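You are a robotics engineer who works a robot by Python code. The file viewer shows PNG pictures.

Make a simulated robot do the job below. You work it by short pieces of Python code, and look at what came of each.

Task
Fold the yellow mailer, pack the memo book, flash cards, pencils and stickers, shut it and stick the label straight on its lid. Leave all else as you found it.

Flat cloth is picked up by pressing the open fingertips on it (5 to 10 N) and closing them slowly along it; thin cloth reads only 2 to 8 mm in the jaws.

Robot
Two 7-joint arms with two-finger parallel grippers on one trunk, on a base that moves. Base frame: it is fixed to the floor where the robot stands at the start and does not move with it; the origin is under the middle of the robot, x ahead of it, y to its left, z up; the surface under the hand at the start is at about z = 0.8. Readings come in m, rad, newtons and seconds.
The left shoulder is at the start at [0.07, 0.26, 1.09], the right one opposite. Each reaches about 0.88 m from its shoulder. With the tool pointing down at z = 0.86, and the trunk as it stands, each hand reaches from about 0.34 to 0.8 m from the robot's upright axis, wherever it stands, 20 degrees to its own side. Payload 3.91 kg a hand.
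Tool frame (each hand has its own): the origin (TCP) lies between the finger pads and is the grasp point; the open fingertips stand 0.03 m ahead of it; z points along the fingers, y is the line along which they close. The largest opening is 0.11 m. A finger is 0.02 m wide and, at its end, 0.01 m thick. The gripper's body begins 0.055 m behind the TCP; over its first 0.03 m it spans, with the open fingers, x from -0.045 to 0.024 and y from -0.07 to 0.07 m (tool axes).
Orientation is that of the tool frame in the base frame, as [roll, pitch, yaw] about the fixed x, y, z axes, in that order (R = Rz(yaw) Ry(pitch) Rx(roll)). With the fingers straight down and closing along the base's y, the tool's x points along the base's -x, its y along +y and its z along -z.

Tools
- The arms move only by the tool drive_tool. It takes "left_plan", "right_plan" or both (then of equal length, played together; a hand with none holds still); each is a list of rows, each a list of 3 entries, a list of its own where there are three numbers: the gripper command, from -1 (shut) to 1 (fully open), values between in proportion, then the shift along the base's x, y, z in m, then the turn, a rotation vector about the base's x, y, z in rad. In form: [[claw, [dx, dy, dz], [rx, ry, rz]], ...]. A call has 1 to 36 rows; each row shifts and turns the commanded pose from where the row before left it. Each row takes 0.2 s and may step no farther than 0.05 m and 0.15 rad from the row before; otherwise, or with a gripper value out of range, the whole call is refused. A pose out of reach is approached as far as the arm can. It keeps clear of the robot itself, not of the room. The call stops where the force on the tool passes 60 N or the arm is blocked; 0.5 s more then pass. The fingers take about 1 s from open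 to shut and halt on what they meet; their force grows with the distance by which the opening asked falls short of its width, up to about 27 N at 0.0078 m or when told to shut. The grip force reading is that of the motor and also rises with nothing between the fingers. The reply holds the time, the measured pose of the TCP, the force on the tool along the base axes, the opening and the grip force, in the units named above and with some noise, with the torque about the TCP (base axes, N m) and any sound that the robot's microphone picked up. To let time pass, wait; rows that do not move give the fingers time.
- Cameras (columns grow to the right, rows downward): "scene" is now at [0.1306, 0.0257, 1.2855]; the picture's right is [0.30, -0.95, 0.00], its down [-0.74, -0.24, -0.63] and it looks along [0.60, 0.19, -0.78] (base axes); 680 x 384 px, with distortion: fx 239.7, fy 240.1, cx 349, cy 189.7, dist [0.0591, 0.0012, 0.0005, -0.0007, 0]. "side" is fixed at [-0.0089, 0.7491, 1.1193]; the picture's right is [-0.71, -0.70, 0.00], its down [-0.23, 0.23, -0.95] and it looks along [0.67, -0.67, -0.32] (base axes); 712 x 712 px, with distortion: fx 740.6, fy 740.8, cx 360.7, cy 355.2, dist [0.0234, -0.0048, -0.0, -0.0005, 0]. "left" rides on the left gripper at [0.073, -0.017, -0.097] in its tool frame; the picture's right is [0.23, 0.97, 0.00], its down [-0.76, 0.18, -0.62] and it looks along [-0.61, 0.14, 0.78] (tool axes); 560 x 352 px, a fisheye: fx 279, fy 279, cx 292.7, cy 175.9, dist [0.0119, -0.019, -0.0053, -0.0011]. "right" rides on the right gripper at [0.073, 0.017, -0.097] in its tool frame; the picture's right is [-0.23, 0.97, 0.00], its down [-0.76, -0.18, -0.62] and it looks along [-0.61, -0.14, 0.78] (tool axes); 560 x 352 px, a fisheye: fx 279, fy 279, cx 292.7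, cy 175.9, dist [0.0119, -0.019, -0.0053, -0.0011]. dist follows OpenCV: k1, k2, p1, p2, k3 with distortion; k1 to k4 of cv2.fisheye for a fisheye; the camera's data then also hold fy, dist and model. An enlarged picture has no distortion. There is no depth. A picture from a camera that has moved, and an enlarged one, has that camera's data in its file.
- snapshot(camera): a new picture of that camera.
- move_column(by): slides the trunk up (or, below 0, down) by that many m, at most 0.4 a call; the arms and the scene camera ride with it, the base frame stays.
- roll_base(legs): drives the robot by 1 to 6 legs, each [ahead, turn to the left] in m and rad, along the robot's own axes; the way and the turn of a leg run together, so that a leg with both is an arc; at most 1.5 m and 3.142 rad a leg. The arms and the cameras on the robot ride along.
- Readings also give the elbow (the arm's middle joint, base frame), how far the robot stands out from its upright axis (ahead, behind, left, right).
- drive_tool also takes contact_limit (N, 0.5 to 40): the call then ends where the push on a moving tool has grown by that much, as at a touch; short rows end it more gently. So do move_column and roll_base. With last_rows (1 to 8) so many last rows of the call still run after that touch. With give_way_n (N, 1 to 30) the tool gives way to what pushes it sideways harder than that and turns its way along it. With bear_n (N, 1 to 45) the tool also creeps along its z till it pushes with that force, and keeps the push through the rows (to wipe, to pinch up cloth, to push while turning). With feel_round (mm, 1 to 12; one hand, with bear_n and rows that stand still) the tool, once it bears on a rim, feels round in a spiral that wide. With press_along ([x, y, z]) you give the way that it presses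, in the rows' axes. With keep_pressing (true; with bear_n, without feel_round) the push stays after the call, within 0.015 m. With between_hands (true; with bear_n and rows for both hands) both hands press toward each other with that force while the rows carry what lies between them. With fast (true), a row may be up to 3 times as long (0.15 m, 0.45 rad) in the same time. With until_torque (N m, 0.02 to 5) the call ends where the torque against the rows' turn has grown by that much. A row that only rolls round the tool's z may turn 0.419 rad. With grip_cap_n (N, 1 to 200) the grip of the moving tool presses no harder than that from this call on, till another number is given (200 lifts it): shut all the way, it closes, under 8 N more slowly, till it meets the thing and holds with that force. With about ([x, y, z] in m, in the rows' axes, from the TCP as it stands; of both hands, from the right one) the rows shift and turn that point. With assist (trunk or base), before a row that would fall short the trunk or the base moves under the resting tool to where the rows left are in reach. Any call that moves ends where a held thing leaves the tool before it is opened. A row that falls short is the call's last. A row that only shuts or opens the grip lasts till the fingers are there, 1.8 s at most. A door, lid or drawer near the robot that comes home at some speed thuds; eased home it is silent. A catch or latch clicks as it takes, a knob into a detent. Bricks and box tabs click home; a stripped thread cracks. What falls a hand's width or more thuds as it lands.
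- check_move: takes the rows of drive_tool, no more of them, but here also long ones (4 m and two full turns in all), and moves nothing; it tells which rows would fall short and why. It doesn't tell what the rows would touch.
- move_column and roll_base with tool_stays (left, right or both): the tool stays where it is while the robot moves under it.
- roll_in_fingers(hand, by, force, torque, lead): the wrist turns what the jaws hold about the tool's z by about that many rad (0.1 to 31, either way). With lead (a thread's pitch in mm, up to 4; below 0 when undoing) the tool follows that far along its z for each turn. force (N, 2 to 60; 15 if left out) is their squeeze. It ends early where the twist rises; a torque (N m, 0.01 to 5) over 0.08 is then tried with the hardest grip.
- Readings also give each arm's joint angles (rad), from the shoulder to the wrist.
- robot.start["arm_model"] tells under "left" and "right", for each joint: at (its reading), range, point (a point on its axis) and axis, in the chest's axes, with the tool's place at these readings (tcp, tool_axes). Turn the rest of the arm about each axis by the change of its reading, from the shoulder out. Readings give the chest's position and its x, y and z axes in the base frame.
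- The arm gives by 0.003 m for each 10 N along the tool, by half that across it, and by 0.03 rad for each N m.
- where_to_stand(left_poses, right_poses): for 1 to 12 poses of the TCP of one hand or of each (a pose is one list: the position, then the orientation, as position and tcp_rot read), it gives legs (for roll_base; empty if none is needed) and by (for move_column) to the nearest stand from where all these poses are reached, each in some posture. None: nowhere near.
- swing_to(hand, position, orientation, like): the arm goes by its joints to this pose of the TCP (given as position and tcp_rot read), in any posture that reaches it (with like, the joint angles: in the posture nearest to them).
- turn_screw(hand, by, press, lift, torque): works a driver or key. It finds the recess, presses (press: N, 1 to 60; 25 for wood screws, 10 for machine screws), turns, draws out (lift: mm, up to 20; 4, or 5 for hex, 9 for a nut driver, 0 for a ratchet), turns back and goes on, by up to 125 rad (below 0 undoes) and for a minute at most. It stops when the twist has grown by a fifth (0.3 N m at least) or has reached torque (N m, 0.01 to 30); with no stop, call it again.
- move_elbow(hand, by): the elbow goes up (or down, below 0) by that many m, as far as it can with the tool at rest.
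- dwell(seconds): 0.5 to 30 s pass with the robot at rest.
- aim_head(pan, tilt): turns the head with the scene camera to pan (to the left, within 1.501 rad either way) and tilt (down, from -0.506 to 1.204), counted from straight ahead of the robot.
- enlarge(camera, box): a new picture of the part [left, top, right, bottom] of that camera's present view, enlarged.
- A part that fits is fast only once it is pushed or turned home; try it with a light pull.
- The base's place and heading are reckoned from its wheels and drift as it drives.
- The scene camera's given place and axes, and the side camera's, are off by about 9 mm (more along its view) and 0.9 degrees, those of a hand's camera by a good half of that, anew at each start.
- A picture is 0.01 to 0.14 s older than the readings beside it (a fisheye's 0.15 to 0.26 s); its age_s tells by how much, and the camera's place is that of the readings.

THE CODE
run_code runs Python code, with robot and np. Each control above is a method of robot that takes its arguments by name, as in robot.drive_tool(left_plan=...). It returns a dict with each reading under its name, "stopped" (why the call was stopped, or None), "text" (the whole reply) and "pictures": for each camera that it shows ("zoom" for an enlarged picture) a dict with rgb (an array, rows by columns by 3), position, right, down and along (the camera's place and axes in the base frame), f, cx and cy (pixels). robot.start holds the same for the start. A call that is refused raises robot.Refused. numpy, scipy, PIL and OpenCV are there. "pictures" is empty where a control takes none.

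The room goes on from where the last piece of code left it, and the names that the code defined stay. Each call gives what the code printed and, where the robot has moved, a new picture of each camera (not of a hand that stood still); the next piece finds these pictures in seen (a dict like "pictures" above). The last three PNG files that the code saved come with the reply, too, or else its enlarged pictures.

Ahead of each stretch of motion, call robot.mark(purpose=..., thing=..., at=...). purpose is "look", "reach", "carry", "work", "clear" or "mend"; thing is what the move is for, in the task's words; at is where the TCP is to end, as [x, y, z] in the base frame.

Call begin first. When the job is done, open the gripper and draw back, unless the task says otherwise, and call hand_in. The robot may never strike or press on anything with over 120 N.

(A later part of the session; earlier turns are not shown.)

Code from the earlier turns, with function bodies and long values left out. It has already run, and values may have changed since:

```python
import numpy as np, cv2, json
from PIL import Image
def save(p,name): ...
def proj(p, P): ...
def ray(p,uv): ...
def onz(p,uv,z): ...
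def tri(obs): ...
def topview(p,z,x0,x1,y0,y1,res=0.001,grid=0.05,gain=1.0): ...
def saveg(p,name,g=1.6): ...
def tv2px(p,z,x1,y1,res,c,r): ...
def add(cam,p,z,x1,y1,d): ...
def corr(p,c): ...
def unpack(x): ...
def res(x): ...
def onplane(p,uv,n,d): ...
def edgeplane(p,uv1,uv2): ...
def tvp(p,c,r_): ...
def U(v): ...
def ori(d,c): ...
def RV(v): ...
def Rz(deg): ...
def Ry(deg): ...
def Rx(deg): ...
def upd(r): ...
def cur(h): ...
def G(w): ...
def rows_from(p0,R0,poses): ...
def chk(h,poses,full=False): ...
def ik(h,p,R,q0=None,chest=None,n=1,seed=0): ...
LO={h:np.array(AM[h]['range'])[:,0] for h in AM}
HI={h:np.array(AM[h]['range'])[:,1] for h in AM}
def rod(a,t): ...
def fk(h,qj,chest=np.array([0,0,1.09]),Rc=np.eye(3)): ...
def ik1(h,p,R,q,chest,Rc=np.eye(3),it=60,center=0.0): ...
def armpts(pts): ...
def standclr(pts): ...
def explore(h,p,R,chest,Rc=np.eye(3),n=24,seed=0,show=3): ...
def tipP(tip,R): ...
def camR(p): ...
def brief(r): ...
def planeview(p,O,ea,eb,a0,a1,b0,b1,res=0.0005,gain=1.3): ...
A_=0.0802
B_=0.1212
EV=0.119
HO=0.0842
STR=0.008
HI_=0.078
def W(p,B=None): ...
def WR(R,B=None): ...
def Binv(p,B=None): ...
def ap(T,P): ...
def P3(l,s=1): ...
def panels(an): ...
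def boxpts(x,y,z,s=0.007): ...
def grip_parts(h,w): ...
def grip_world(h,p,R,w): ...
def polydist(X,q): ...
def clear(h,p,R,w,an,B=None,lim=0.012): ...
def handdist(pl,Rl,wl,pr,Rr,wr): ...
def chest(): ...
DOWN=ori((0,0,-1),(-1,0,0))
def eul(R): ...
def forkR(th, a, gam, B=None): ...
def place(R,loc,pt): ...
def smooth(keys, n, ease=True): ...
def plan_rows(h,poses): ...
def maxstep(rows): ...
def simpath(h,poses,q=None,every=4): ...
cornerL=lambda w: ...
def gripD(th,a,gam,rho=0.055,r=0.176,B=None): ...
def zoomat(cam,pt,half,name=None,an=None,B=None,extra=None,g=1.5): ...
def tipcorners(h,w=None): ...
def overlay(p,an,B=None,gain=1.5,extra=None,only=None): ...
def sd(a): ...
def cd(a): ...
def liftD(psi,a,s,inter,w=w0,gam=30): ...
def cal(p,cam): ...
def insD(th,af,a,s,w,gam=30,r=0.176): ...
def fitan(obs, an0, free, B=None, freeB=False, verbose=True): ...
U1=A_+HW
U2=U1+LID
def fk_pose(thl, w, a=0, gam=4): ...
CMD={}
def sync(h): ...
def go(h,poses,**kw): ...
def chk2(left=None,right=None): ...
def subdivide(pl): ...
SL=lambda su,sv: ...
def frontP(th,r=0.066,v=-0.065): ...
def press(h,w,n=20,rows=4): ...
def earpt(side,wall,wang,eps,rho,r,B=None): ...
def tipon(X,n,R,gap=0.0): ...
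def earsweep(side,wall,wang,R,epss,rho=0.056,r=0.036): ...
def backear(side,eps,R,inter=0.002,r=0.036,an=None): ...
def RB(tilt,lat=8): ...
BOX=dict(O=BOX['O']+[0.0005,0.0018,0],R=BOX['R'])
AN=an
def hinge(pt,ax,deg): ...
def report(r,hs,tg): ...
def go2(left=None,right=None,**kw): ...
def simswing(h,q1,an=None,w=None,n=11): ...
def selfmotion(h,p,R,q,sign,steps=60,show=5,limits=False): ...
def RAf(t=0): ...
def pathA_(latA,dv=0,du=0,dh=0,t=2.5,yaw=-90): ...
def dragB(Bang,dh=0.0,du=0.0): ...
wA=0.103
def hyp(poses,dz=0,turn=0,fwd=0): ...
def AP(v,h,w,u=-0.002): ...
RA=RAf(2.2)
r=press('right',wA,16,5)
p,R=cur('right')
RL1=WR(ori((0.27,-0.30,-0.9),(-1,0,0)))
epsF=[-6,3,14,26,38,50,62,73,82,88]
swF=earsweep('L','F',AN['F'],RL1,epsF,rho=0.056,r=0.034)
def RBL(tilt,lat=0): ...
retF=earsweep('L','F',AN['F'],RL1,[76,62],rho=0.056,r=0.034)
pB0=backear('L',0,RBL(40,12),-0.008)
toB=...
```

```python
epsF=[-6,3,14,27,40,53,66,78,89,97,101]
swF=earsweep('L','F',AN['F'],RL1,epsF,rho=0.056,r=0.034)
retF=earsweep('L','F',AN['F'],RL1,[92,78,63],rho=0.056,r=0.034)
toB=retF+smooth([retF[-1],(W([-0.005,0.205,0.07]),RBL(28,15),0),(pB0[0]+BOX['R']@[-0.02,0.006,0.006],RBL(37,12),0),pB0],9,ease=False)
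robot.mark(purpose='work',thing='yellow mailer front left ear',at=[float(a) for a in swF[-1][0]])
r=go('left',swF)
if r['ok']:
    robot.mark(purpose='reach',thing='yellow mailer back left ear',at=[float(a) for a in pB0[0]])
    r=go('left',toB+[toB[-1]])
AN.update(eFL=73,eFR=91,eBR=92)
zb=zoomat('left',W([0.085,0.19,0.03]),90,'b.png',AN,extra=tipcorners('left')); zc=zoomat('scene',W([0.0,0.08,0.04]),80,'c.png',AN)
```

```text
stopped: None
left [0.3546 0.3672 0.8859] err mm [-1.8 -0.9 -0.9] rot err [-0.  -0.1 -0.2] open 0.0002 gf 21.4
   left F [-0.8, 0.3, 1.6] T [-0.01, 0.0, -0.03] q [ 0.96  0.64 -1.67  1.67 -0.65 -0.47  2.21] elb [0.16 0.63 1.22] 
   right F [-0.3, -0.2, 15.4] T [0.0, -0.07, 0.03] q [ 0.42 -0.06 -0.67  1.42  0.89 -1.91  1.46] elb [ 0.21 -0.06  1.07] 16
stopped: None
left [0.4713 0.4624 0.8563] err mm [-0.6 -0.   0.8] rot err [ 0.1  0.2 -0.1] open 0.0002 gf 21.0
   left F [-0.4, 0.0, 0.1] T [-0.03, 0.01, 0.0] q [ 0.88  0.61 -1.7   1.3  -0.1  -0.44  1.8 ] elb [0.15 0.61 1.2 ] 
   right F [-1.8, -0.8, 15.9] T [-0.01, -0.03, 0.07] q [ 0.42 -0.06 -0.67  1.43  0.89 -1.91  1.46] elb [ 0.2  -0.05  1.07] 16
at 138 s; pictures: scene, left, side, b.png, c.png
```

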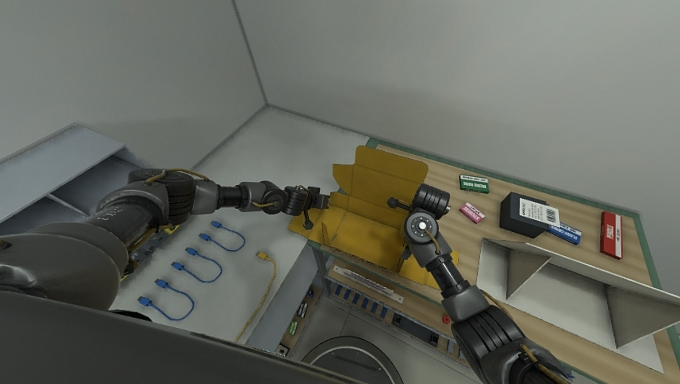

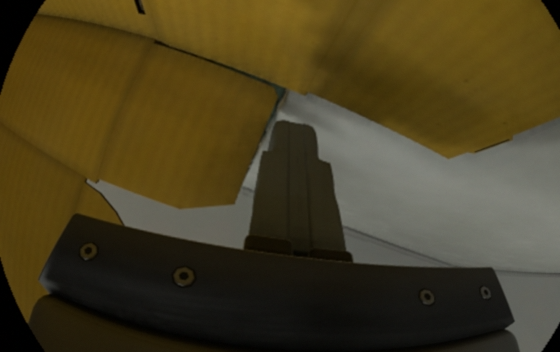

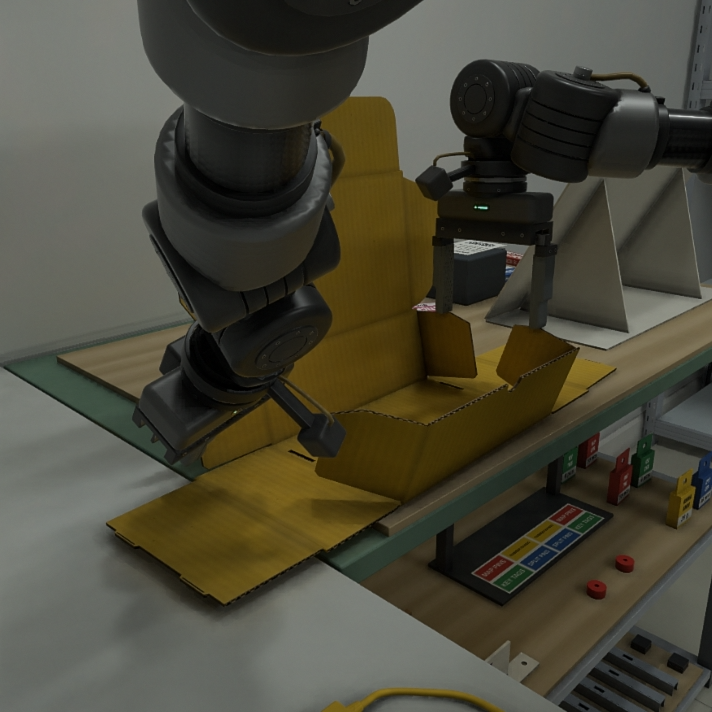

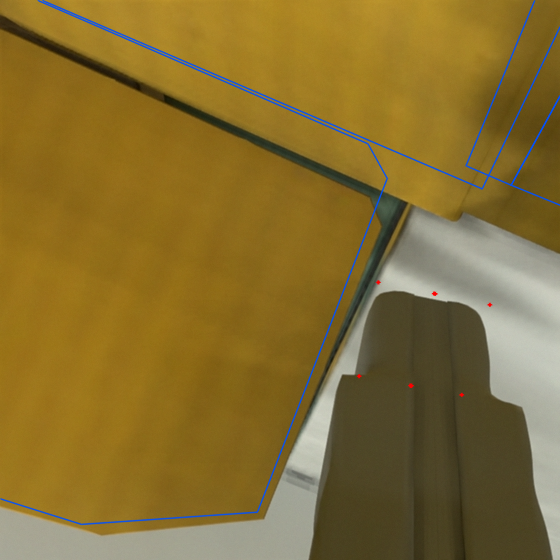

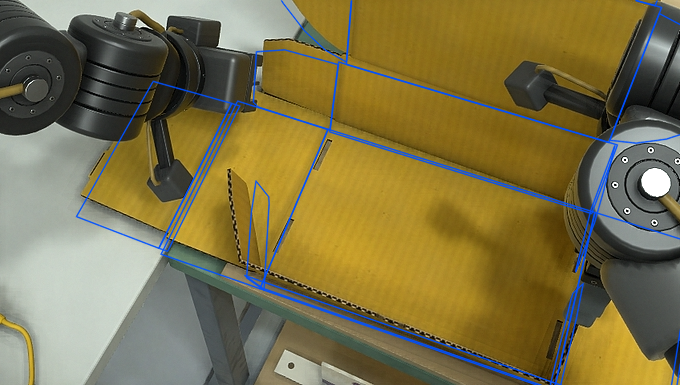

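```python
r=press('right',wA,29,5)
zb=zoomat('left',W([0.085,0.19,0.03]),150,'b.png'); zc=zoomat('scene',W([0.0,0.08,0.04]),80,'c.png'); zr=zoomat('right',W([0.0,-0.13,0.06]),165,'a.png')
```

```text
press None [0.421, 0.1248, 0.9284] [-1.1, -1.6, 28.7] [0.0, -0.04, 0.14] 29
at 139 s; pictures: scene, side, b.png, c.png, a.png
```

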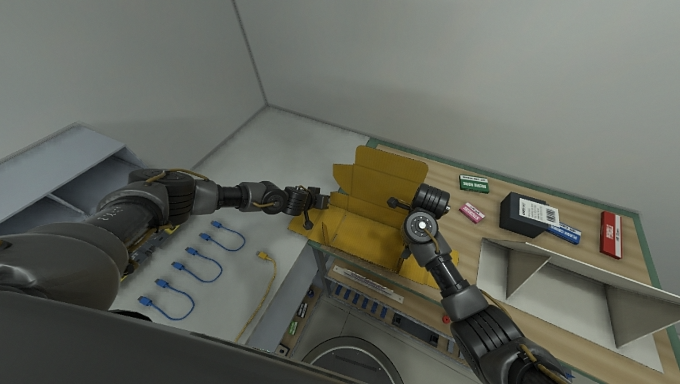

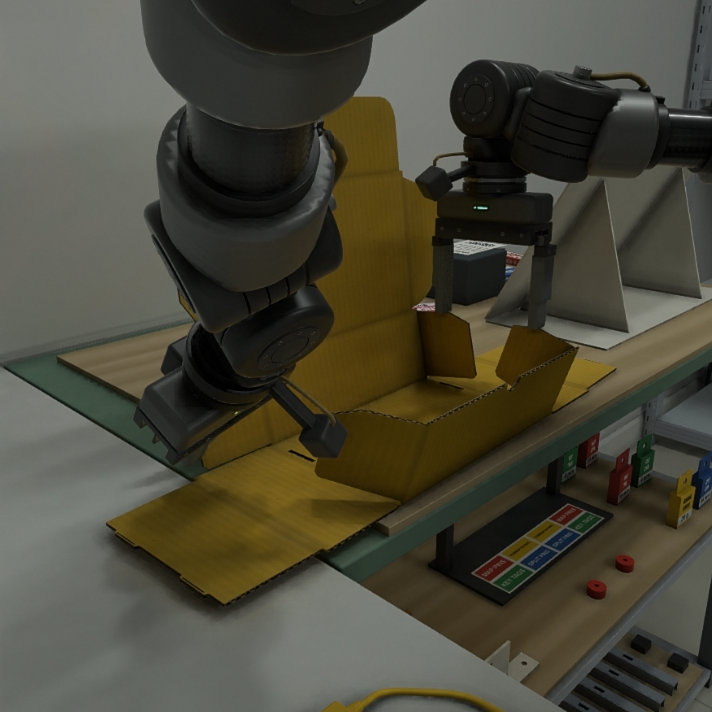

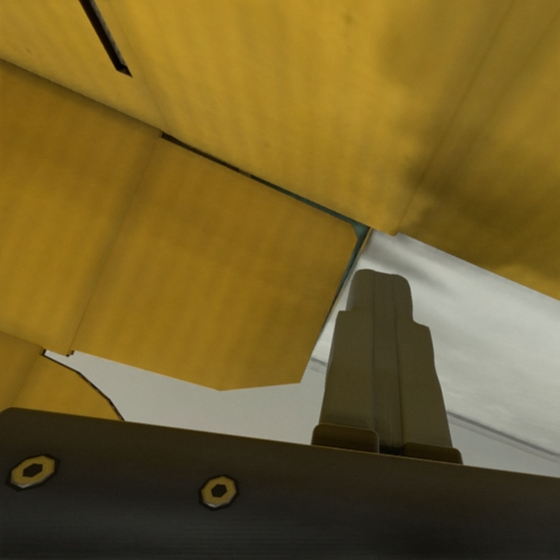

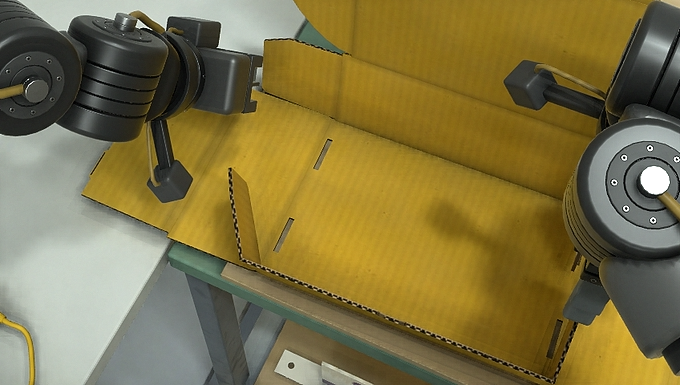

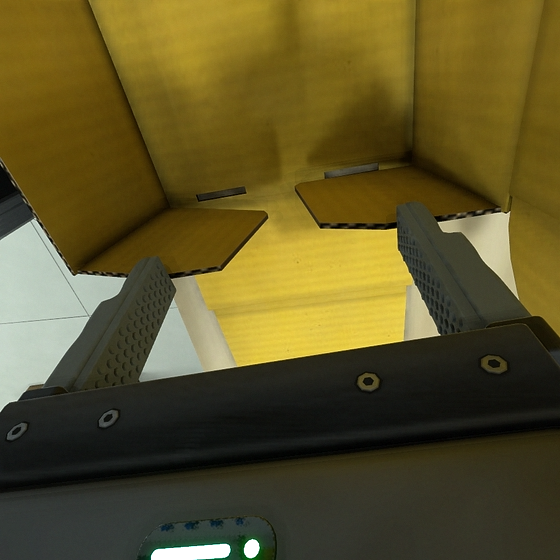

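```python
import inspect
print(BOX, AN)
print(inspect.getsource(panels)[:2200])
print(SL(1,1),U1,U2)
print(np.round(RL1,3), eul(RL1))
```

```text
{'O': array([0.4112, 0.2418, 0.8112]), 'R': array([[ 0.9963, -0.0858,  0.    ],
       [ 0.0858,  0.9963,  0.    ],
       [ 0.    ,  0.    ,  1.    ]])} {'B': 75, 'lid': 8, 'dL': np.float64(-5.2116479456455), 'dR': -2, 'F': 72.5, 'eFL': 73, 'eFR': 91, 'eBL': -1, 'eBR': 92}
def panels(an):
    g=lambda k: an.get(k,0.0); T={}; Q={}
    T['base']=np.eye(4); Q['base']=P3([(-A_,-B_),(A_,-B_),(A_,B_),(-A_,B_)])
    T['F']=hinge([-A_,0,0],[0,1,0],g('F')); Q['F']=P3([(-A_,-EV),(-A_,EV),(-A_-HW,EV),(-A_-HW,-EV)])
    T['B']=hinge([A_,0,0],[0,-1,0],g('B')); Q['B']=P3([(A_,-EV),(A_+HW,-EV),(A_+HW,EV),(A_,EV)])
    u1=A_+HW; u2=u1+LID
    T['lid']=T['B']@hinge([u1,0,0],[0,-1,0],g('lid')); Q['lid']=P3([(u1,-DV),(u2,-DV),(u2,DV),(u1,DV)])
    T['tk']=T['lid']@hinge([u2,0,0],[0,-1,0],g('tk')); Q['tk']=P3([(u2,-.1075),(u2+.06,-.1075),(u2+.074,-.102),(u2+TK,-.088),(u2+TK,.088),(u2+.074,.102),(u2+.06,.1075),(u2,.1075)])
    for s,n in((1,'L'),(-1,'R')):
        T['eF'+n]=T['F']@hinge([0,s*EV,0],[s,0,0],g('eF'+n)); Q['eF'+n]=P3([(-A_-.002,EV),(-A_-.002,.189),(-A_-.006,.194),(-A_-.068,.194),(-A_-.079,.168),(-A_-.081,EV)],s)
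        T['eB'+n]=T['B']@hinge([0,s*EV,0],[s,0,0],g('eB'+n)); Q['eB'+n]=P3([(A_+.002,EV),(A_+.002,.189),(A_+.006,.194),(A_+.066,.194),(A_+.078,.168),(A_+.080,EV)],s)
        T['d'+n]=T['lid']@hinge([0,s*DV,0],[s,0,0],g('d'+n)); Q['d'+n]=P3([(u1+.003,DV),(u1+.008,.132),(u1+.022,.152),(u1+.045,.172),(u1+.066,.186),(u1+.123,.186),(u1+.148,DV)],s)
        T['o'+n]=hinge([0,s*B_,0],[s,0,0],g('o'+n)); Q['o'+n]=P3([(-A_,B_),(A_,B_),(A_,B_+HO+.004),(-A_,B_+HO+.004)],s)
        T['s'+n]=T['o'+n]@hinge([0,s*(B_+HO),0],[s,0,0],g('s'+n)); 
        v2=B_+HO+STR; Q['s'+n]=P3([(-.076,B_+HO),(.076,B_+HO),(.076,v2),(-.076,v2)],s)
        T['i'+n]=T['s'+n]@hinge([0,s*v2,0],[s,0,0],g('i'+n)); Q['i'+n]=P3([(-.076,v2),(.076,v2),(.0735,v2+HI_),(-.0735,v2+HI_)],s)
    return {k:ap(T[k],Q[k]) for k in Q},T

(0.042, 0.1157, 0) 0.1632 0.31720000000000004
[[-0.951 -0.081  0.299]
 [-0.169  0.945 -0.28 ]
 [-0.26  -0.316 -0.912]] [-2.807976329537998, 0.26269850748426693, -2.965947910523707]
at 139 s; pictures: none, as the robot has not moved
```

```python
obs=[(zb,'base',(A_,B_),(163,133)),(zb,'oL',(A_,B_+HO+.004),(394,235)),(zb,'eBL',(A_+.006,.194),(356,237)),(zb,'eBL',(A_+.066,.194),(299,382)),(zb,'B',(U1,EV),(71,353)),
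(zr,'base',SL(-1,-1),(221,193)),(zr,'base',SL(1,-1),(351,170)),(zr,'eFR',(-A_-.068,-.194),(222,267)),(zr,'eBR',(A_+.066,-.194),(320,226))]
an1,B1=fitan(obs,AN,['B','eBL','oL','eFR','eBR'],freeB=True)
obs2=[(zc,'base',SL(1,1),(323,154)),(zc,'base',SL(-1,1),(283,235)),(zc,'base',SL(-1,-1),(555,339)),(zc,'iL',(-.0735,B_+HO+STR+HI_),(82,194)),(zc,'eFL',(-A_-.068,.194),(230,168)),(zc,'F',(-U1,EV),(241,260)),(zc,'F',(-U1,-EV),(554,381)),(zc,'eBL',(A_+.066,.194),(264,40))]
an2,B2=fitan(obs2,AN,['F','B','eFL','eBL'],freeB=True)
print(B1['O'],np.degrees(np.arctan2(B1['R'][1,0],B1['R'][0,0])),B2['O'],np.degrees(np.arctan2(B2['R'][1,0],B2['R'][0,0])))
an1['eFL']=an2['eFL']; an1['F']=an2['F']
Image.fromarray(overlay(zb,an1,B1)).save('a.png'); Image.fromarray(overlay(zc,an1,B1)).save('b.png'); Image.fromarray(overlay(zr,an1,B1)).save('c.png')
```

```text
{'B': 78.9, 'eBL': -4.5, 'oL': -0.1, 'eFR': 84.5, 'eBR': 91.7} [ 6.7  3.6 -2.4] res [1.1 1.4 1.2 1.6 2.6 2.  1.7 1.9 1. ]
{'F': 71.4, 'B': 76.9, 'eFL': 56.5, 'eBL': -1.1} [ 6.4  2.6 -2.5] res [0.4 1.2 2.  0.6 0.3 0.8 0.7 0.2]
[0.4179 0.2454 0.8112] 2.5578401969019646 [0.4176 0.2444 0.8112] 2.4282039276080822
at 139 s; pictures: a.png, b.png, c.png
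```

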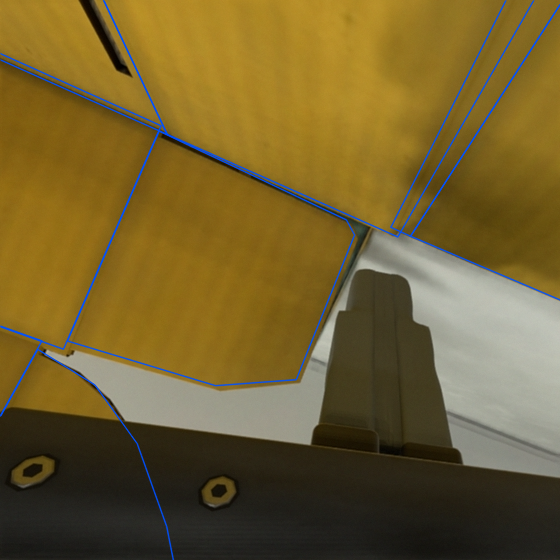

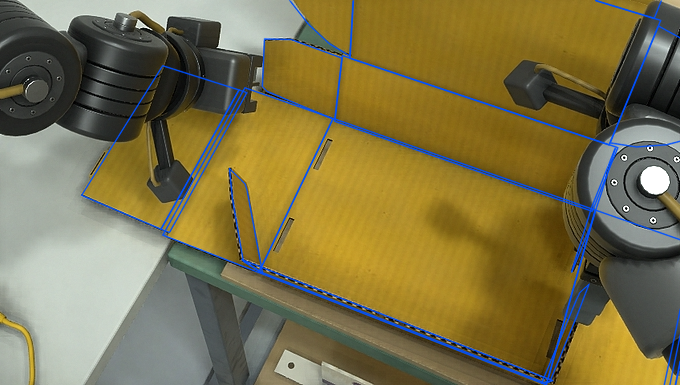

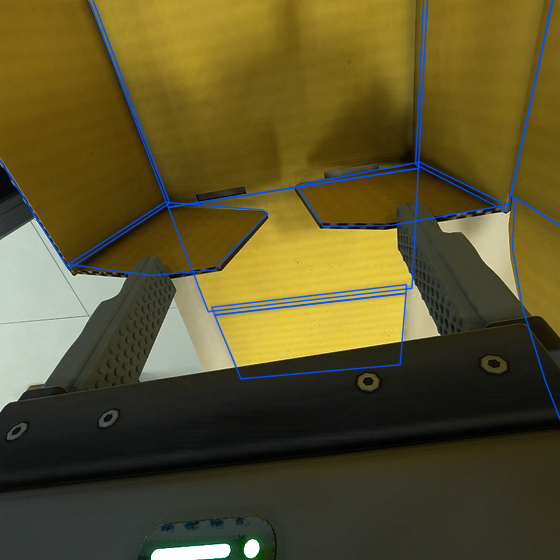

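```python
BOX=dict(O=np.array([0.4178,0.2451,0.8112]),R=Rz(2.5))
AN.update({'F':71.4,'B':77.5,'eFL':56.5,'eBL':-3,'eFR':86,'eBR':91.5})
print(cur('left')[0],Binv(tipcorners('left',0)).round(4))
def plan_bl():
    P=[]
    for e,t,l,i in [(-3,40,12,-0.003),(-3,40,12,0.003),(8,40,12,0.003),(20,38,12,0.003),(32,36,12,0.003),(44,33,12,0.003),(56,30,12,0.002),(68,27,12,0.001),(80,24,12,0),(92,22,13,0),(104,20,14,0),(116,20,14,0),(126,20,14,0),(135,20,14,0)]:
        p,R,w=backear('L',e,RBL(t,l),i); P.append((p,R,w))
        an=dict(AN); an['eBL']=e
        print(e,Binv(p+0.03*R[:,2]).round(4),clear('left',p,R,0,an))
    return P
PBL=plan_bl()
print(chk2(left=PBL))
```

```text
[0.4695 0.462  0.856 ] [[0.0729 0.2089 0.016 ]
 [0.0725 0.2186 0.0139]
 [0.0881 0.2121 0.0285]
 [0.0877 0.2219 0.0265]
 [0.0729 0.2089 0.016 ]
 [0.0733 0.1991 0.0181]
 [0.0881 0.2121 0.0285]
 [0.0885 0.2024 0.0306]]
-3 [0.101  0.2047 0.0214] {'f+:eBL': 11, 'f-:eBL': 1}
-3 [0.101  0.1987 0.0214] {'f+:eBL': 5, 'f-:eBL': 0, 'cam:eFL': 10}
8 [0.087  0.1983 0.0245] {'f+:eBL': 5, 'f-:eBL': 1}
20 [0.0717 0.1948 0.0276] {'f+:eBL': 6, 'f-:eBL': 0}
32 [0.0575 0.1882 0.0304] {'f+:eBL': 6, 'f-:eBL': 0}
44 [0.0447 0.1787 0.0328] {'f+:eBL': 7, 'f-:eBL': 0}
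56 [0.0341 0.1678 0.0347] {'f+:eBL': 8, 'f-:eBL': 1}
68 [0.026  0.1546 0.0362] {'f+:eBL': 8, 'f-:eBL': 0}
80 [0.021  0.1403 0.0377] {'f+:eBL': 9, 'f-:eBL': 0}
92 [0.0197 0.1273 0.0388] {'f+:eBL': 12, 'f-:eBL': 2}
104 [0.021  0.1148 0.0386] {'f-:eBL': 3}
116 [0.0249 0.1029 0.0378] {'f+:eBL': 11, 'f-:eBL': 3}
126 [0.0299 0.0938 0.0367] {'f+:eBL': 11, 'f-:eBL': 3}
135 [0.0357 0.0865 0.0354] {'f+:eBL': 9, 'f-:eBL': 3}
every row is in reach
at 139 s; pictures: scene, side
```

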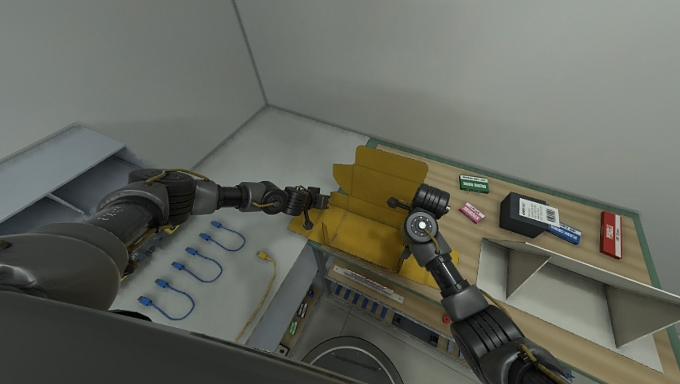

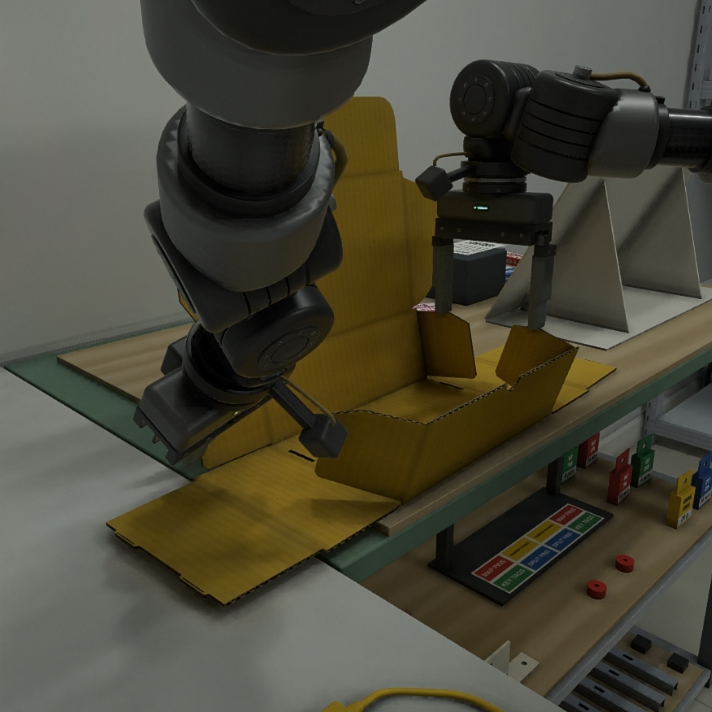

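```python
robot.mark(purpose='work',thing='yellow mailer: back-left ear',at=[float(x) for x in PBL[-1][0]])
p0,R0=CMD['left']
pre=[((p0+PBL[0][0])/2+W([0,0.003,0])-BOX['O'],PBL[0][1],0.0),PBL[0],PBL[1]]
r=go('left',pre+PBL[2:6]); brief(r)
an=dict(AN); an['eBL']=44
z=zoomat('scene',W([0.03,0.14,0.04]),70,'a.png',an)
z2=zoomat('left',W([0.06,0.15,0.04]),140,'b.png',an)
```

```text
stopped: None
left [0.4348 0.4294 0.8697] err mm [-3.3 -0.7  1.1] rot err [ 0.3 -0.1  0. ] open 0.0002 gf 21.3
   left F [-1.1, 2.2, -1.3] T [0.06, 0.04, 0.0] q [ 0.92  0.64 -1.68  1.46 -0.3  -0.52  1.87] elb [0.15 0.63 1.21] 
   right F [-0.8, -0.7, 27.9] T [0.01, 0.07, 0.04] q [ 0.42 -0.07 -0.66  1.42  0.89 -1.9   1.45] elb [ 0.21 -0.05  1.07] 29
stopped: None
left [0.4348 0.4294 0.8697] rot [-2.9    0.564 -2.967] F [-1.1, 2.2, -1.3] T [0.06, 0.04, 0.0] open 0.0002 gf 21.3
    q [0.918, 0.639, -1.681, 1.464, -0.302, -0.518, 1.873] elbow [0.1494, 0.6273, 1.2086]
right [0.422  0.1263 0.9275] rot [-3.109 -0.044  1.659] F [-0.8, -0.7, 27.9] T [0.01, 0.07, 0.04] open 0.1021 gf 0.1
    q [0.419, -0.07, -0.658, 1.417, 0.887, -1.904, 1.452] elbow [0.2063, -0.0498, 1.0738]
t 141.1 base [-0.0765, 0.1111, 0.186] chest [-0.0838, 0.1118, 1.4068]
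at 141 s; pictures: scene, left, side, a.png, b.png
```

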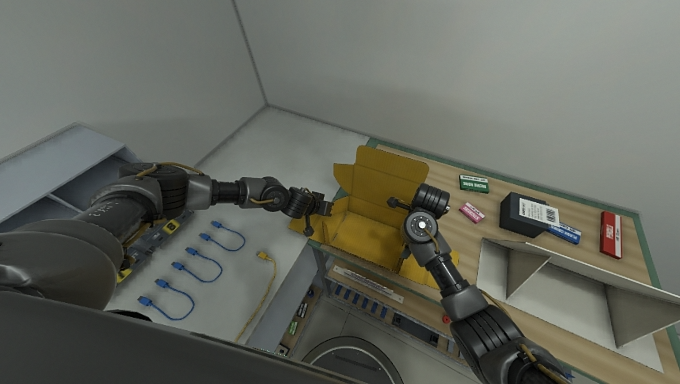

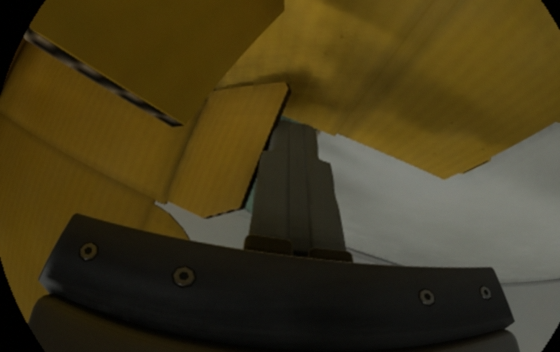

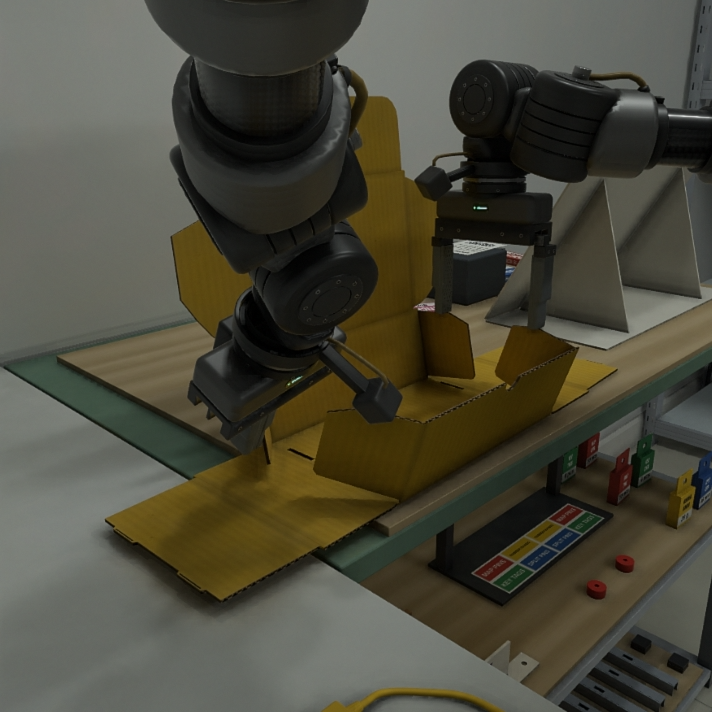

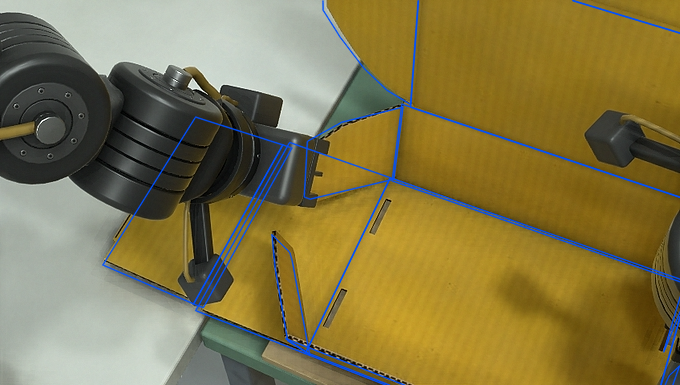

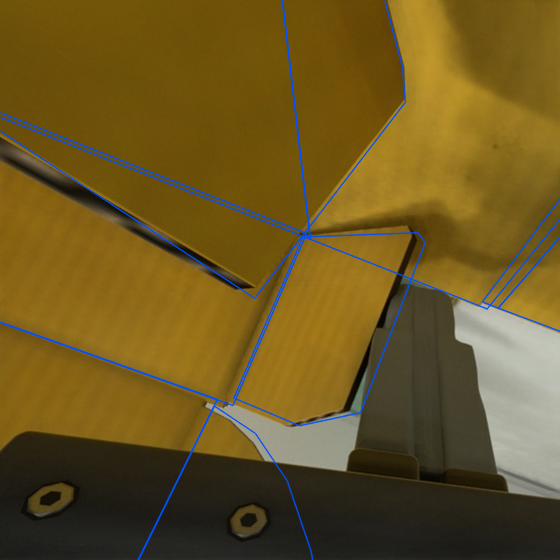

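```python
R20=RBL(20,14)
way=[(tipP(W(q),R20),R20,0.0) for q in [(0.028,0.098,0.037),(0.014,0.125,0.039),(0.002,0.160,0.042),(-0.018,0.186,0.044),(-0.045,0.184,0.046)]]
sw=earsweep('L','F',AN['F'],R20,[50,60,72,84,96,108,118,127,135],rho=0.056,r=0.030)
an=dict(AN); an['eBL']=75
for (p,R,w),e in zip(way+sw,[56.5]*5+[56.5,60,72,84,96,108,118,127,135]):
    an['eFL']=e
    print(e,Binv(p+0.03*R[:,2]).round(4),clear('left',p,R,0,an), round(handdist(p,R,0,*cur('right'),0.103),3))
print(chk2(left=PBL[6:]+way+sw))
```

```text
56.5 [0.028 0.098 0.037] {'f+:eBL': 11} 0.087
56.5 [0.014 0.125 0.039] {'f+:eBL': 0, 'f-:eBL': 7} 0.11
56.5 [0.002 0.16  0.042] {} 0.143
56.5 [-0.018  0.186  0.044] {} 0.169
56.5 [-0.045  0.184  0.046] {} 0.172
56.5 [-0.0584  0.1666  0.0375] {'f-:eFL': 9} 0.164
60 [-0.0507  0.1596  0.0401] {'f+:eFL': 12, 'f-:eFL': 3} 0.154
72 [-0.0432  0.1489  0.0426] {'f-:eFL': 3} 0.141
84 [-0.0381  0.1362  0.0443] {'f-:eFL': 3} 0.128
96 [-0.0357  0.126   0.0451] {'f-:eFL': 3} 0.118
108 [-0.0351  0.1153  0.0453] {'f+:eFL': 12, 'f-:eFL': 2} 0.108
118 [-0.0362  0.1061  0.045 ] {'f+:eFL': 11, 'f-:eFL': 2} 0.101
127 [-0.0386  0.0976  0.0442] {'f+:eFL': 10, 'f-:eFL': 2} 0.096
135 [-0.0419  0.0903  0.043 ] {'f+:eFL': 9, 'f-:eFL': 2} 0.093
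every row is in reach
at 141 s; pictures: scene, side
```

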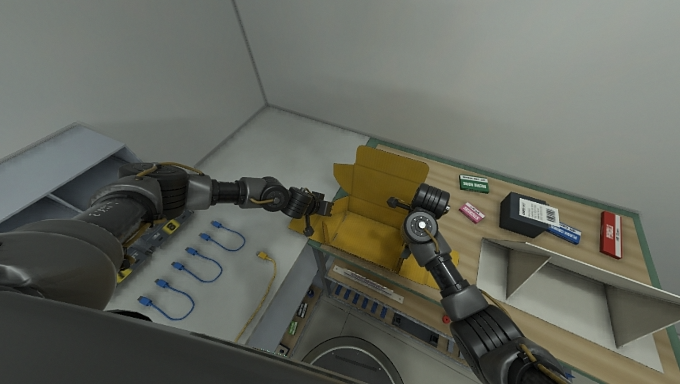

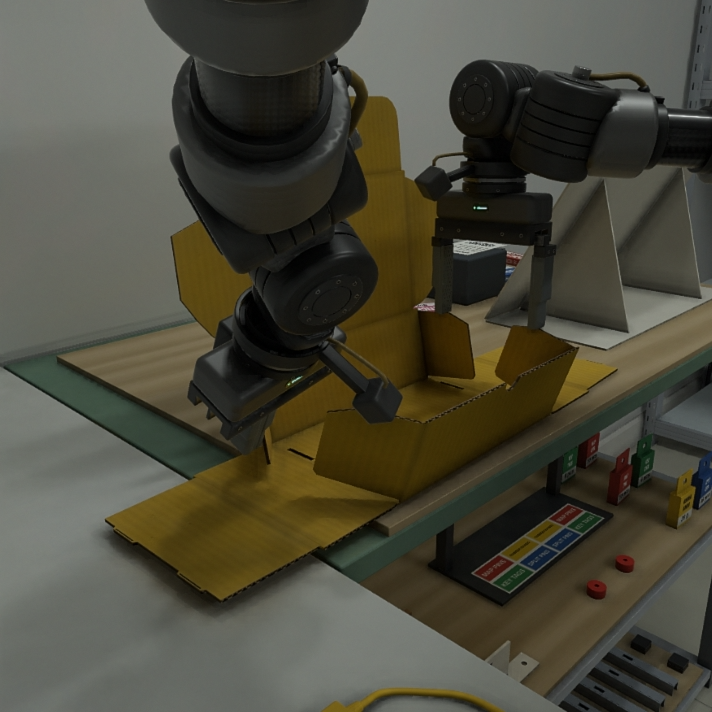

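```python
r=go('left',PBL[6:]+[PBL[-1]])
an=dict(AN); an['eBL']=135
z=zoomat('scene',W([0.0,0.10,0.04]),70,'a.png',an)
z2=zoomat('left',W([0.05,0.10,0.04]),150,'b.png',an)
```

```text
stopped: None
left [0.4381 0.3384 0.8747] err mm [-1.  -1.1  0.8] rot err [-0.  -0.2  0. ] open 0.0002 gf 21.9
   left F [-1.3, 0.1, 0.3] T [-0.04, -0.04, -0.01] q [ 0.99  0.43 -1.63  1.36 -0.67 -0.45  2.11] elb [0.21 0.57 1.21] 
   right F [0.3, 0.2, 28.7] T [0.01, 0.15, 0.06] q [ 0.42 -0.07 -0.66  1.41  0.88 -1.9   1.45] elb [ 0.2  -0.05  1.08] 29
at 144 s; pictures: scene, left, side, a.png, b.png
```

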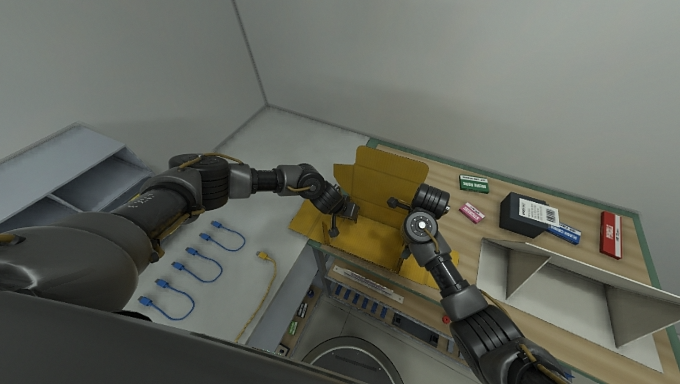

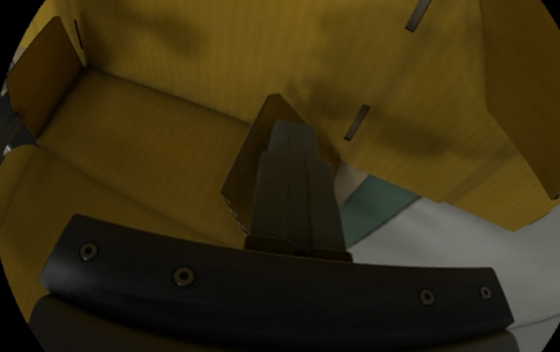

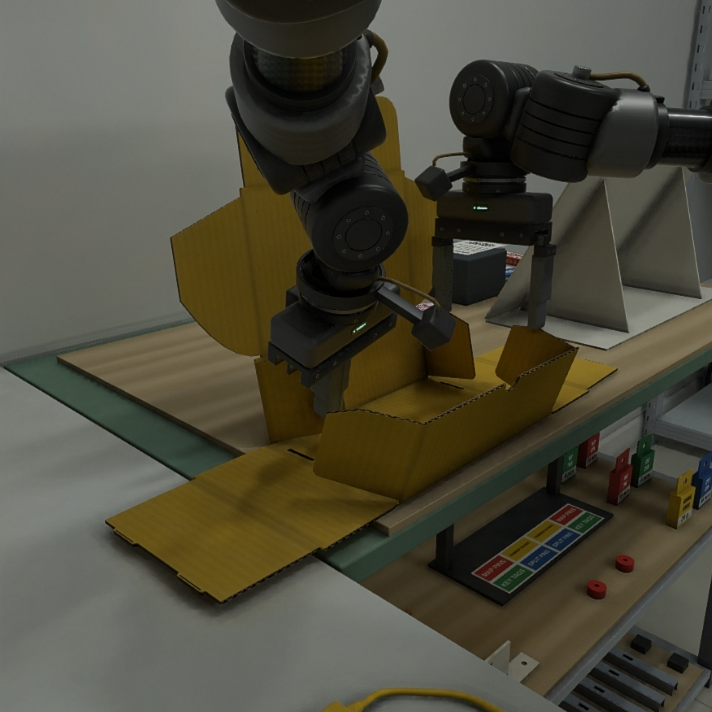

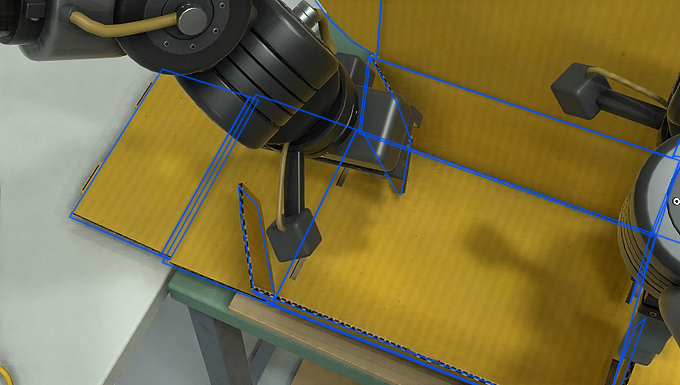

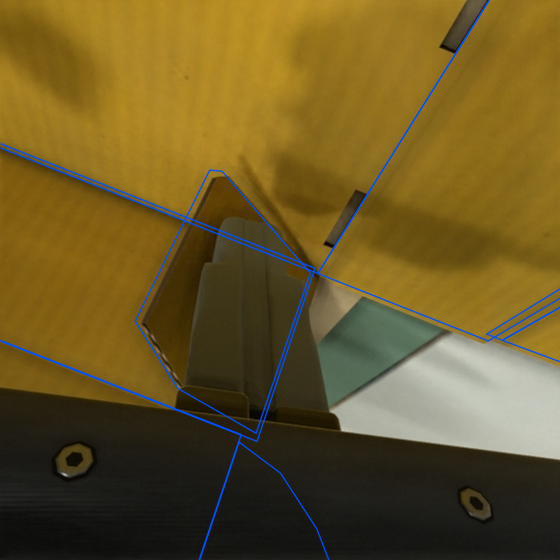

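```python
robot.mark(purpose='work',thing='yellow mailer: front-left ear',at=[float(x) for x in sw[-1][0]])
r=go('left',way+sw+[sw[-1]])
an=dict(AN); an['eBL']=75; an['eFL']=135
z=zoomat('scene',W([0.0,0.10,0.04]),70,'a.png',an)
z2=zoomat('left',W([-0.05,0.10,0.04]),170,'b.png',an)
```

```text
stopped: None
left [0.3609 0.3423 0.8814] err mm [-0.6  2.4 -0.2] rot err [-0.  -0.2  0. ] open 0.0002 gf 20.7
   left F [-0.5, 1.0, 0.6] T [0.0, 0.03, -0.04] q [ 0.94  0.57 -1.66  1.68 -0.65 -0.63  2.18] elb [0.17 0.6  1.2 ] 
   right F [-1.1, -0.9, 29.0] T [0.0, 0.13, 0.16] q [ 0.42 -0.07 -0.66  1.42  0.88 -1.91  1.45] elb [ 0.2  -0.05  1.07] 29
at 147 s; pictures: scene, left, side, a.png, b.png
```

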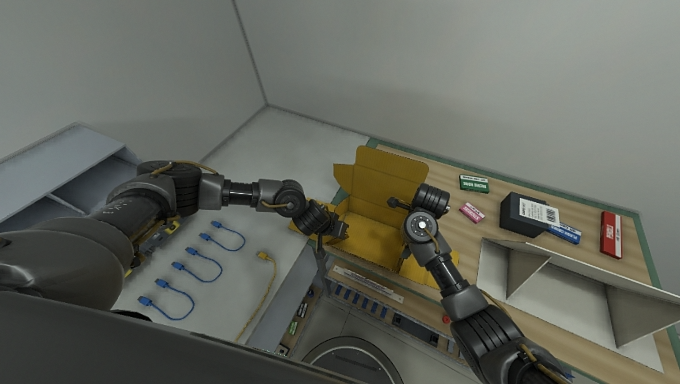

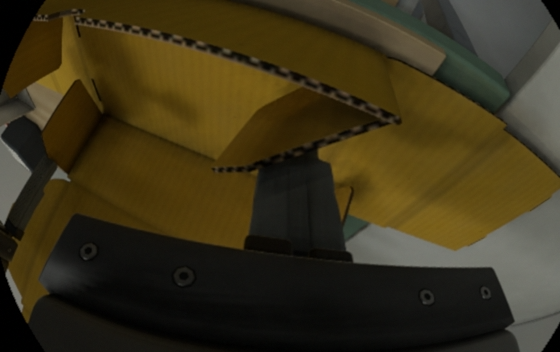

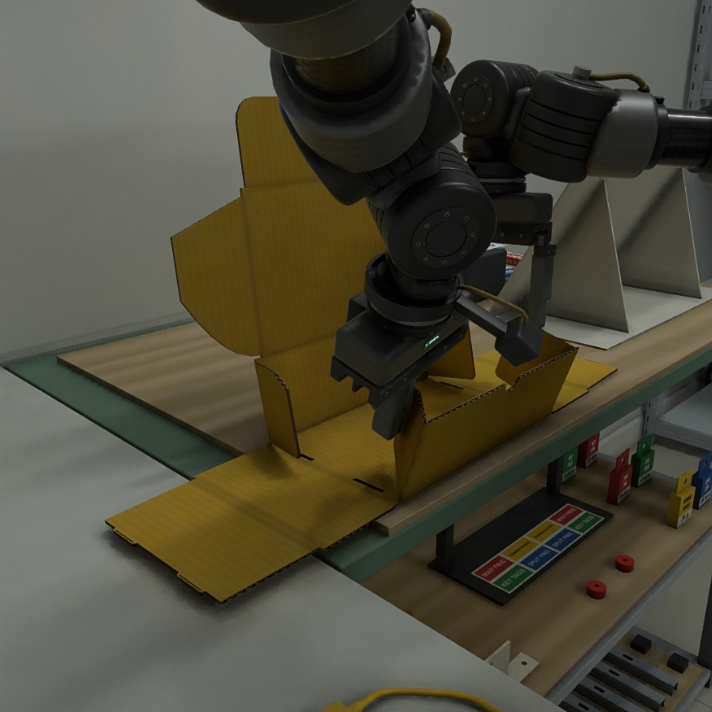

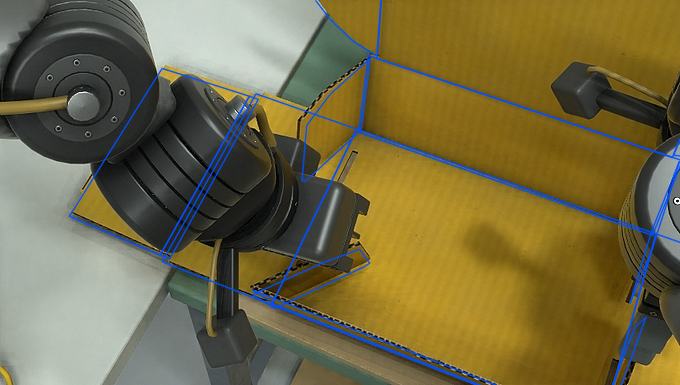

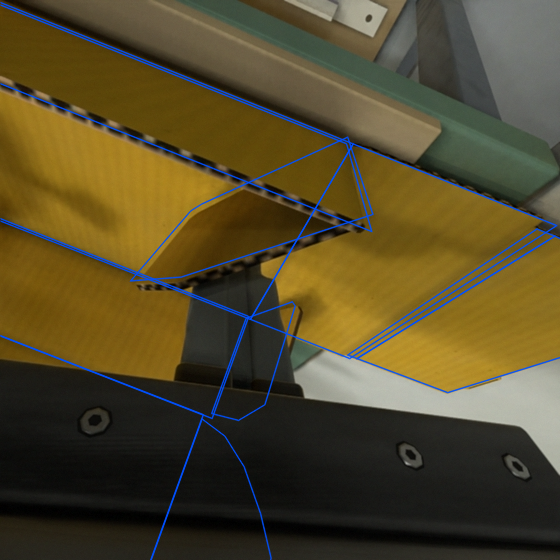

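```python
print(LO['left'],HI['left']); print(LO['right'],HI['right'])
def e2(a): return np.array([np.cos(np.radians(a)),np.sin(np.radians(a))])
def chain(al,be,d,off=0.0015):
    S=np.array([B_,-0.0015])+HO*e2(al); I=S+STR*e2(al+be/2); return I+d*e2(al+be)+off*e2(al+be-90)
def anw(side,al,be,an=None):
    an=dict(an or AN); an.update({'o'+side:al,'s'+side:be/2,'i'+side:be/2}); return an
def RS(phi,t=0): return WR(Ry(-t)@Rx(-phi)@Rz(-90)@DOWN)   # left: closing along u, camera outside, pointing inward by phi
AN.update({'eFL':75,'eBL':75})
print(RS(10).round(2))
# left wall: contact on the fingers' side face (tool -x), 'ov' above the tip
def lwall(al,be,phi,ov=0.005,inter=0.0,u=0.0):
    R=RS(phi); g=al+be
    E=chain(al,be,HI_); p1=W([u,E[0]-inter,E[1]])-R@np.array([-0.01,0,0.03-ov])
    X=chain(al,be,HI_-ov); p2=W([u,X[0]-inter,X[1]])-R@np.array([-0.01,0,0.03])
    return (p1 if g<90-phi else p2),R,0.0
LW=[lwall(a,b,f) for a,b,f in [(0,12,9),(6,17,10),(14,18,12),(22,19,14),(30,20,16),(38,23,18),(46,28,19),(54,35,20),(62,43,20),(70,50,20)]]
for (p,R,w),(a,b) in zip(LW,[(0,12),(6,17),(14,18),(22,19),(30,20),(38,23),(46,28),(54,35),(62,43),(70,50)]):
    print(a,b,Binv(p+0.03*R[:,2]).round(4),clear('left',p,R,0,anw('L',a,b)))
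# way there
R20=RBL(20,14)
k=[(tipP(W(q),R20),R20,0.0) for q in [(-0.038,0.106,0.045),(-0.037,0.127,0.046),(-0.040,0.148,0.052)]]
Rl=RBL(25,14)
lidpt=lambda a,r,v: ap(panels({'B':AN['B'],'lid':a})[1]['lid'],[U1+r,v,0])
print('lid',lidpt(8,0.07,0.09),lidpt(-8,0.07,0.09))
```

```text
[-1.1519 -0.4014 -2.5656  0.0349 -1.4661 -2.0071 -3.002 ] [2.9671 2.5656 2.5656 2.5133 1.4661 2.0071 3.002 ]
[-1.1519 -0.4014 -2.5656  0.0349 -1.4661 -2.0071 -3.002 ] [2.9671 2.5656 2.5656 2.5133 1.4661 2.0071 3.002 ]
[[-0.04  1.    0.01]
 [ 0.98  0.04 -0.17]
 [-0.17 -0.   -0.98]]
0 12 [-0.      0.2991  0.0076] {'f+:iL': 2, 'f+:z': 17, 'f-:iL': 2, 'f-:z': 17}
6 17 [0.     0.294  0.0317] {'f+:iL': 2, 'f-:iL': 2}
14 18 [-0.      0.2859  0.0551] {'f+:iL': 3, 'f-:iL': 3}
22 19 [-0.      0.2744  0.077 ] {'f+:iL': 3, 'f-:iL': 3}
30 20 [-0.      0.2598  0.097 ] {'f+:iL': 3, 'f-:iL': 3}
38 23 [0.     0.2398 0.1161] {'f+:iL': 3, 'f-:iL': 3}
46 28 [0.     0.2147 0.1325] {'f+:iL': 3, 'f-:iL': 3}
54 35 [-0.      0.1854  0.1437] {'f+:iL': 3, 'f-:iL': 3}
62 43 [0.     0.1536 0.1483] {'f+:iL': 3, 'f-:iL': 3}
70 50 [-0.      0.1235  0.1461] {'f+:iL': 3, 'f-:iL': 3}
lid [0.1022 0.09   0.1494] [0.1213 0.09   0.1456]
at 147 s; pictures: none, as the robot has not moved
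```

```python
def RS2(phi,t=0): return WR(Ry(-t)@Rx(-phi)@Rz(90)@DOWN)  # camera inside
for nm,Rf in(('cam out',RS),('cam in',RS2)):
    print(nm)
    keys=[cur('left')+(0,),(tipP(W([0.10,0.09,0.15]),Rl),Rl,0),(tipP(W([0.0,0.25,0.10]),Rf(12)),Rf(12),0),(tipP(W([0,0.305,-0.008]),Rf(9)),Rf(9),0),(tipP(W([0,0.26,0.097]),Rf(16)),Rf(16),0),(tipP(W([0,0.1235,0.146]),Rf(20)),Rf(20),0),(tipP(W([0,0.12,0.087]),Rf(0)),Rf(0),0)]
    P=smooth(keys,32); simpath('left',P,every=3)
```

```text
cam out
2 e 0.000 [ 1.04  0.51 -1.55  1.58 -0.81 -0.55  2.22] elb [0.2  0.59 1.23] wr [0.36 0.38 1.1 ] 
5 e 0.000 [ 1.13  0.44 -1.47  1.43 -0.89 -0.47  2.2 ] elb [0.23 0.57 1.26] wr [0.42 0.38 1.15] 
8 e 0.000 [ 1.17  0.47 -1.51  1.41 -0.9  -0.34  1.91] elb [0.23 0.58 1.27] wr [0.42 0.4  1.16] 
11 e 0.000 [ 1.21  0.54 -1.59  1.42 -0.93 -0.17  1.51] elb [0.22 0.61 1.29] wr [0.42 0.45 1.15] 
14 e 0.000 [ 1.26  0.61 -1.71  1.4  -0.96 -0.02  1.05] elb [0.21 0.63 1.3 ] wr [0.4  0.5  1.15] 
17 e 0.000 [ 1.3   0.6  -1.85  1.27 -0.99  0.1   0.53] elb [0.21 0.63 1.31] wr [0.4  0.54 1.13] 
20 e 0.000 [ 1.12  0.48 -1.91  0.81 -0.85  0.23  0.28] elb [0.21 0.59 1.25] wr [0.4  0.59 1.03] 
23 e 0.000 [ 1.26  0.63 -1.74  1.28 -1.03  0.12  0.49] elb [0.2  0.63 1.3 ] wr [0.4  0.54 1.13] 
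26 e 0.000 [ 1.28  0.52 -1.67  1.45 -1.06  0.04  0.73] elb [0.23 0.6  1.31] wr [0.41 0.44 1.16] 
29 e 0.000 [ 1.3   0.37 -1.76  1.39 -1.15 -0.12  0.85] elb [0.26 0.55 1.3 ] wr [0.41 0.39 1.15] 
31 e 0.000 [ 1.27  0.28 -1.83  1.29 -1.17 -0.19  0.87] elb [0.27 0.52 1.29] wr [0.41 0.37 1.12] 
cam in
2 e 0.000 [ 1.04  0.51 -1.55  1.58 -0.81 -0.55  2.22] elb [0.2  0.59 1.23] wr [0.36 0.38 1.1 ] 
5 e 0.000 [ 1.13  0.44 -1.47  1.43 -0.89 -0.47  2.2 ] elb [0.23 0.57 1.26] wr [0.42 0.38 1.15] 
8 e 0.000 [ 1.11  0.42 -1.37  1.39 -1.05 -0.51  2.48] elb [0.23 0.57 1.25] wr [0.42 0.38 1.16] 
11 e 0.000 [ 1.06  0.45 -1.24  1.38 -1.24 -0.5   2.86] elb [0.22 0.58 1.24] wr [0.42 0.41 1.16] 
14 e 0.058 [ 0.87  0.47 -0.84  1.24 -1.47 -0.58  3.  ] elb [0.18 0.58 1.2 ] wr [0.41 0.48 1.14] 
15 e 0.100 [ 0.85  0.47 -0.78  1.14 -1.47 -0.56  3.  ] elb [0.18 0.58 1.19] wr [0.41 0.51 1.13] 
16 e 0.128 [ 0.86  0.46 -0.74  0.99 -1.47 -0.54  3.  ] elb [0.18 0.58 1.2 ] wr [0.42 0.53 1.11] 
17 e 0.131 [ 0.89  0.44 -0.71  0.79 -1.47 -0.53  3.  ] elb [0.19 0.57 1.21] wr [0.42 0.56 1.1 ] 
20 e 0.000 [ 0.8   0.4  -0.6   0.54 -1.22 -0.63  2.65] elb [0.18 0.56 1.18] wr [0.4  0.59 1.03] 
22 e 0.075 [ 0.89  0.48 -0.74  0.8  -1.47 -0.43  3.  ] elb [0.18 0.59 1.21] wr [0.41 0.58 1.1 ] 
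23 e 0.153 [ 0.94  0.44 -0.81  0.76 -1.47 -0.35  3.  ] elb [0.2  0.58 1.22] wr [0.43 0.56 1.11] 
24 e 0.232 [ 1.    0.35 -0.86  0.66 -1.47 -0.31  3.  ] elb [0.23 0.55 1.23] wr [0.45 0.53 1.11] 
25 e 0.282 [ 1.09  0.22 -0.96  0.45 -1.47 -0.24  3.  ] elb [0.26 0.5  1.25] wr [0.48 0.49 1.12] 
26 e 0.286 [ 1.23 -0.01 -1.4   0.03 -1.47  0.18  2.95] elb [0.29 0.41 1.29] wr [0.49 0.46 1.13] 
27 e 0.293 [ 1.23 -0.03 -1.22  0.03 -1.47 -0.09  2.96] elb [0.3  0.41 1.29] wr [0.5  0.44 1.14] 
28 e 0.291 [ 1.23 -0.06 -1.2   0.03 -1.47 -0.2   3.  ] elb [0.3  0.4  1.29] wr [0.5  0.42 1.14] 
29 e 0.285 [ 1.2  -0.08 -1.13  0.03 -1.43 -0.35  3.  ] elb [0.3  0.39 1.29] wr [0.5  0.4  1.13] 
30 e 0.275 [ 1.18 -0.1  -1.1   0.03 -1.38 -0.45  3.  ] elb [0.29 0.38 1.28] wr [0.49 0.38 1.11] 
31 e 0.262 [ 1.15 -0.12 -1.09  0.03 -1.32 -0.52  3.  ] elb [0.29 0.38 1.27] wr [0.49 0.37 1.1 ]
at 147 s; pictures: none, as the robot has not moved
```

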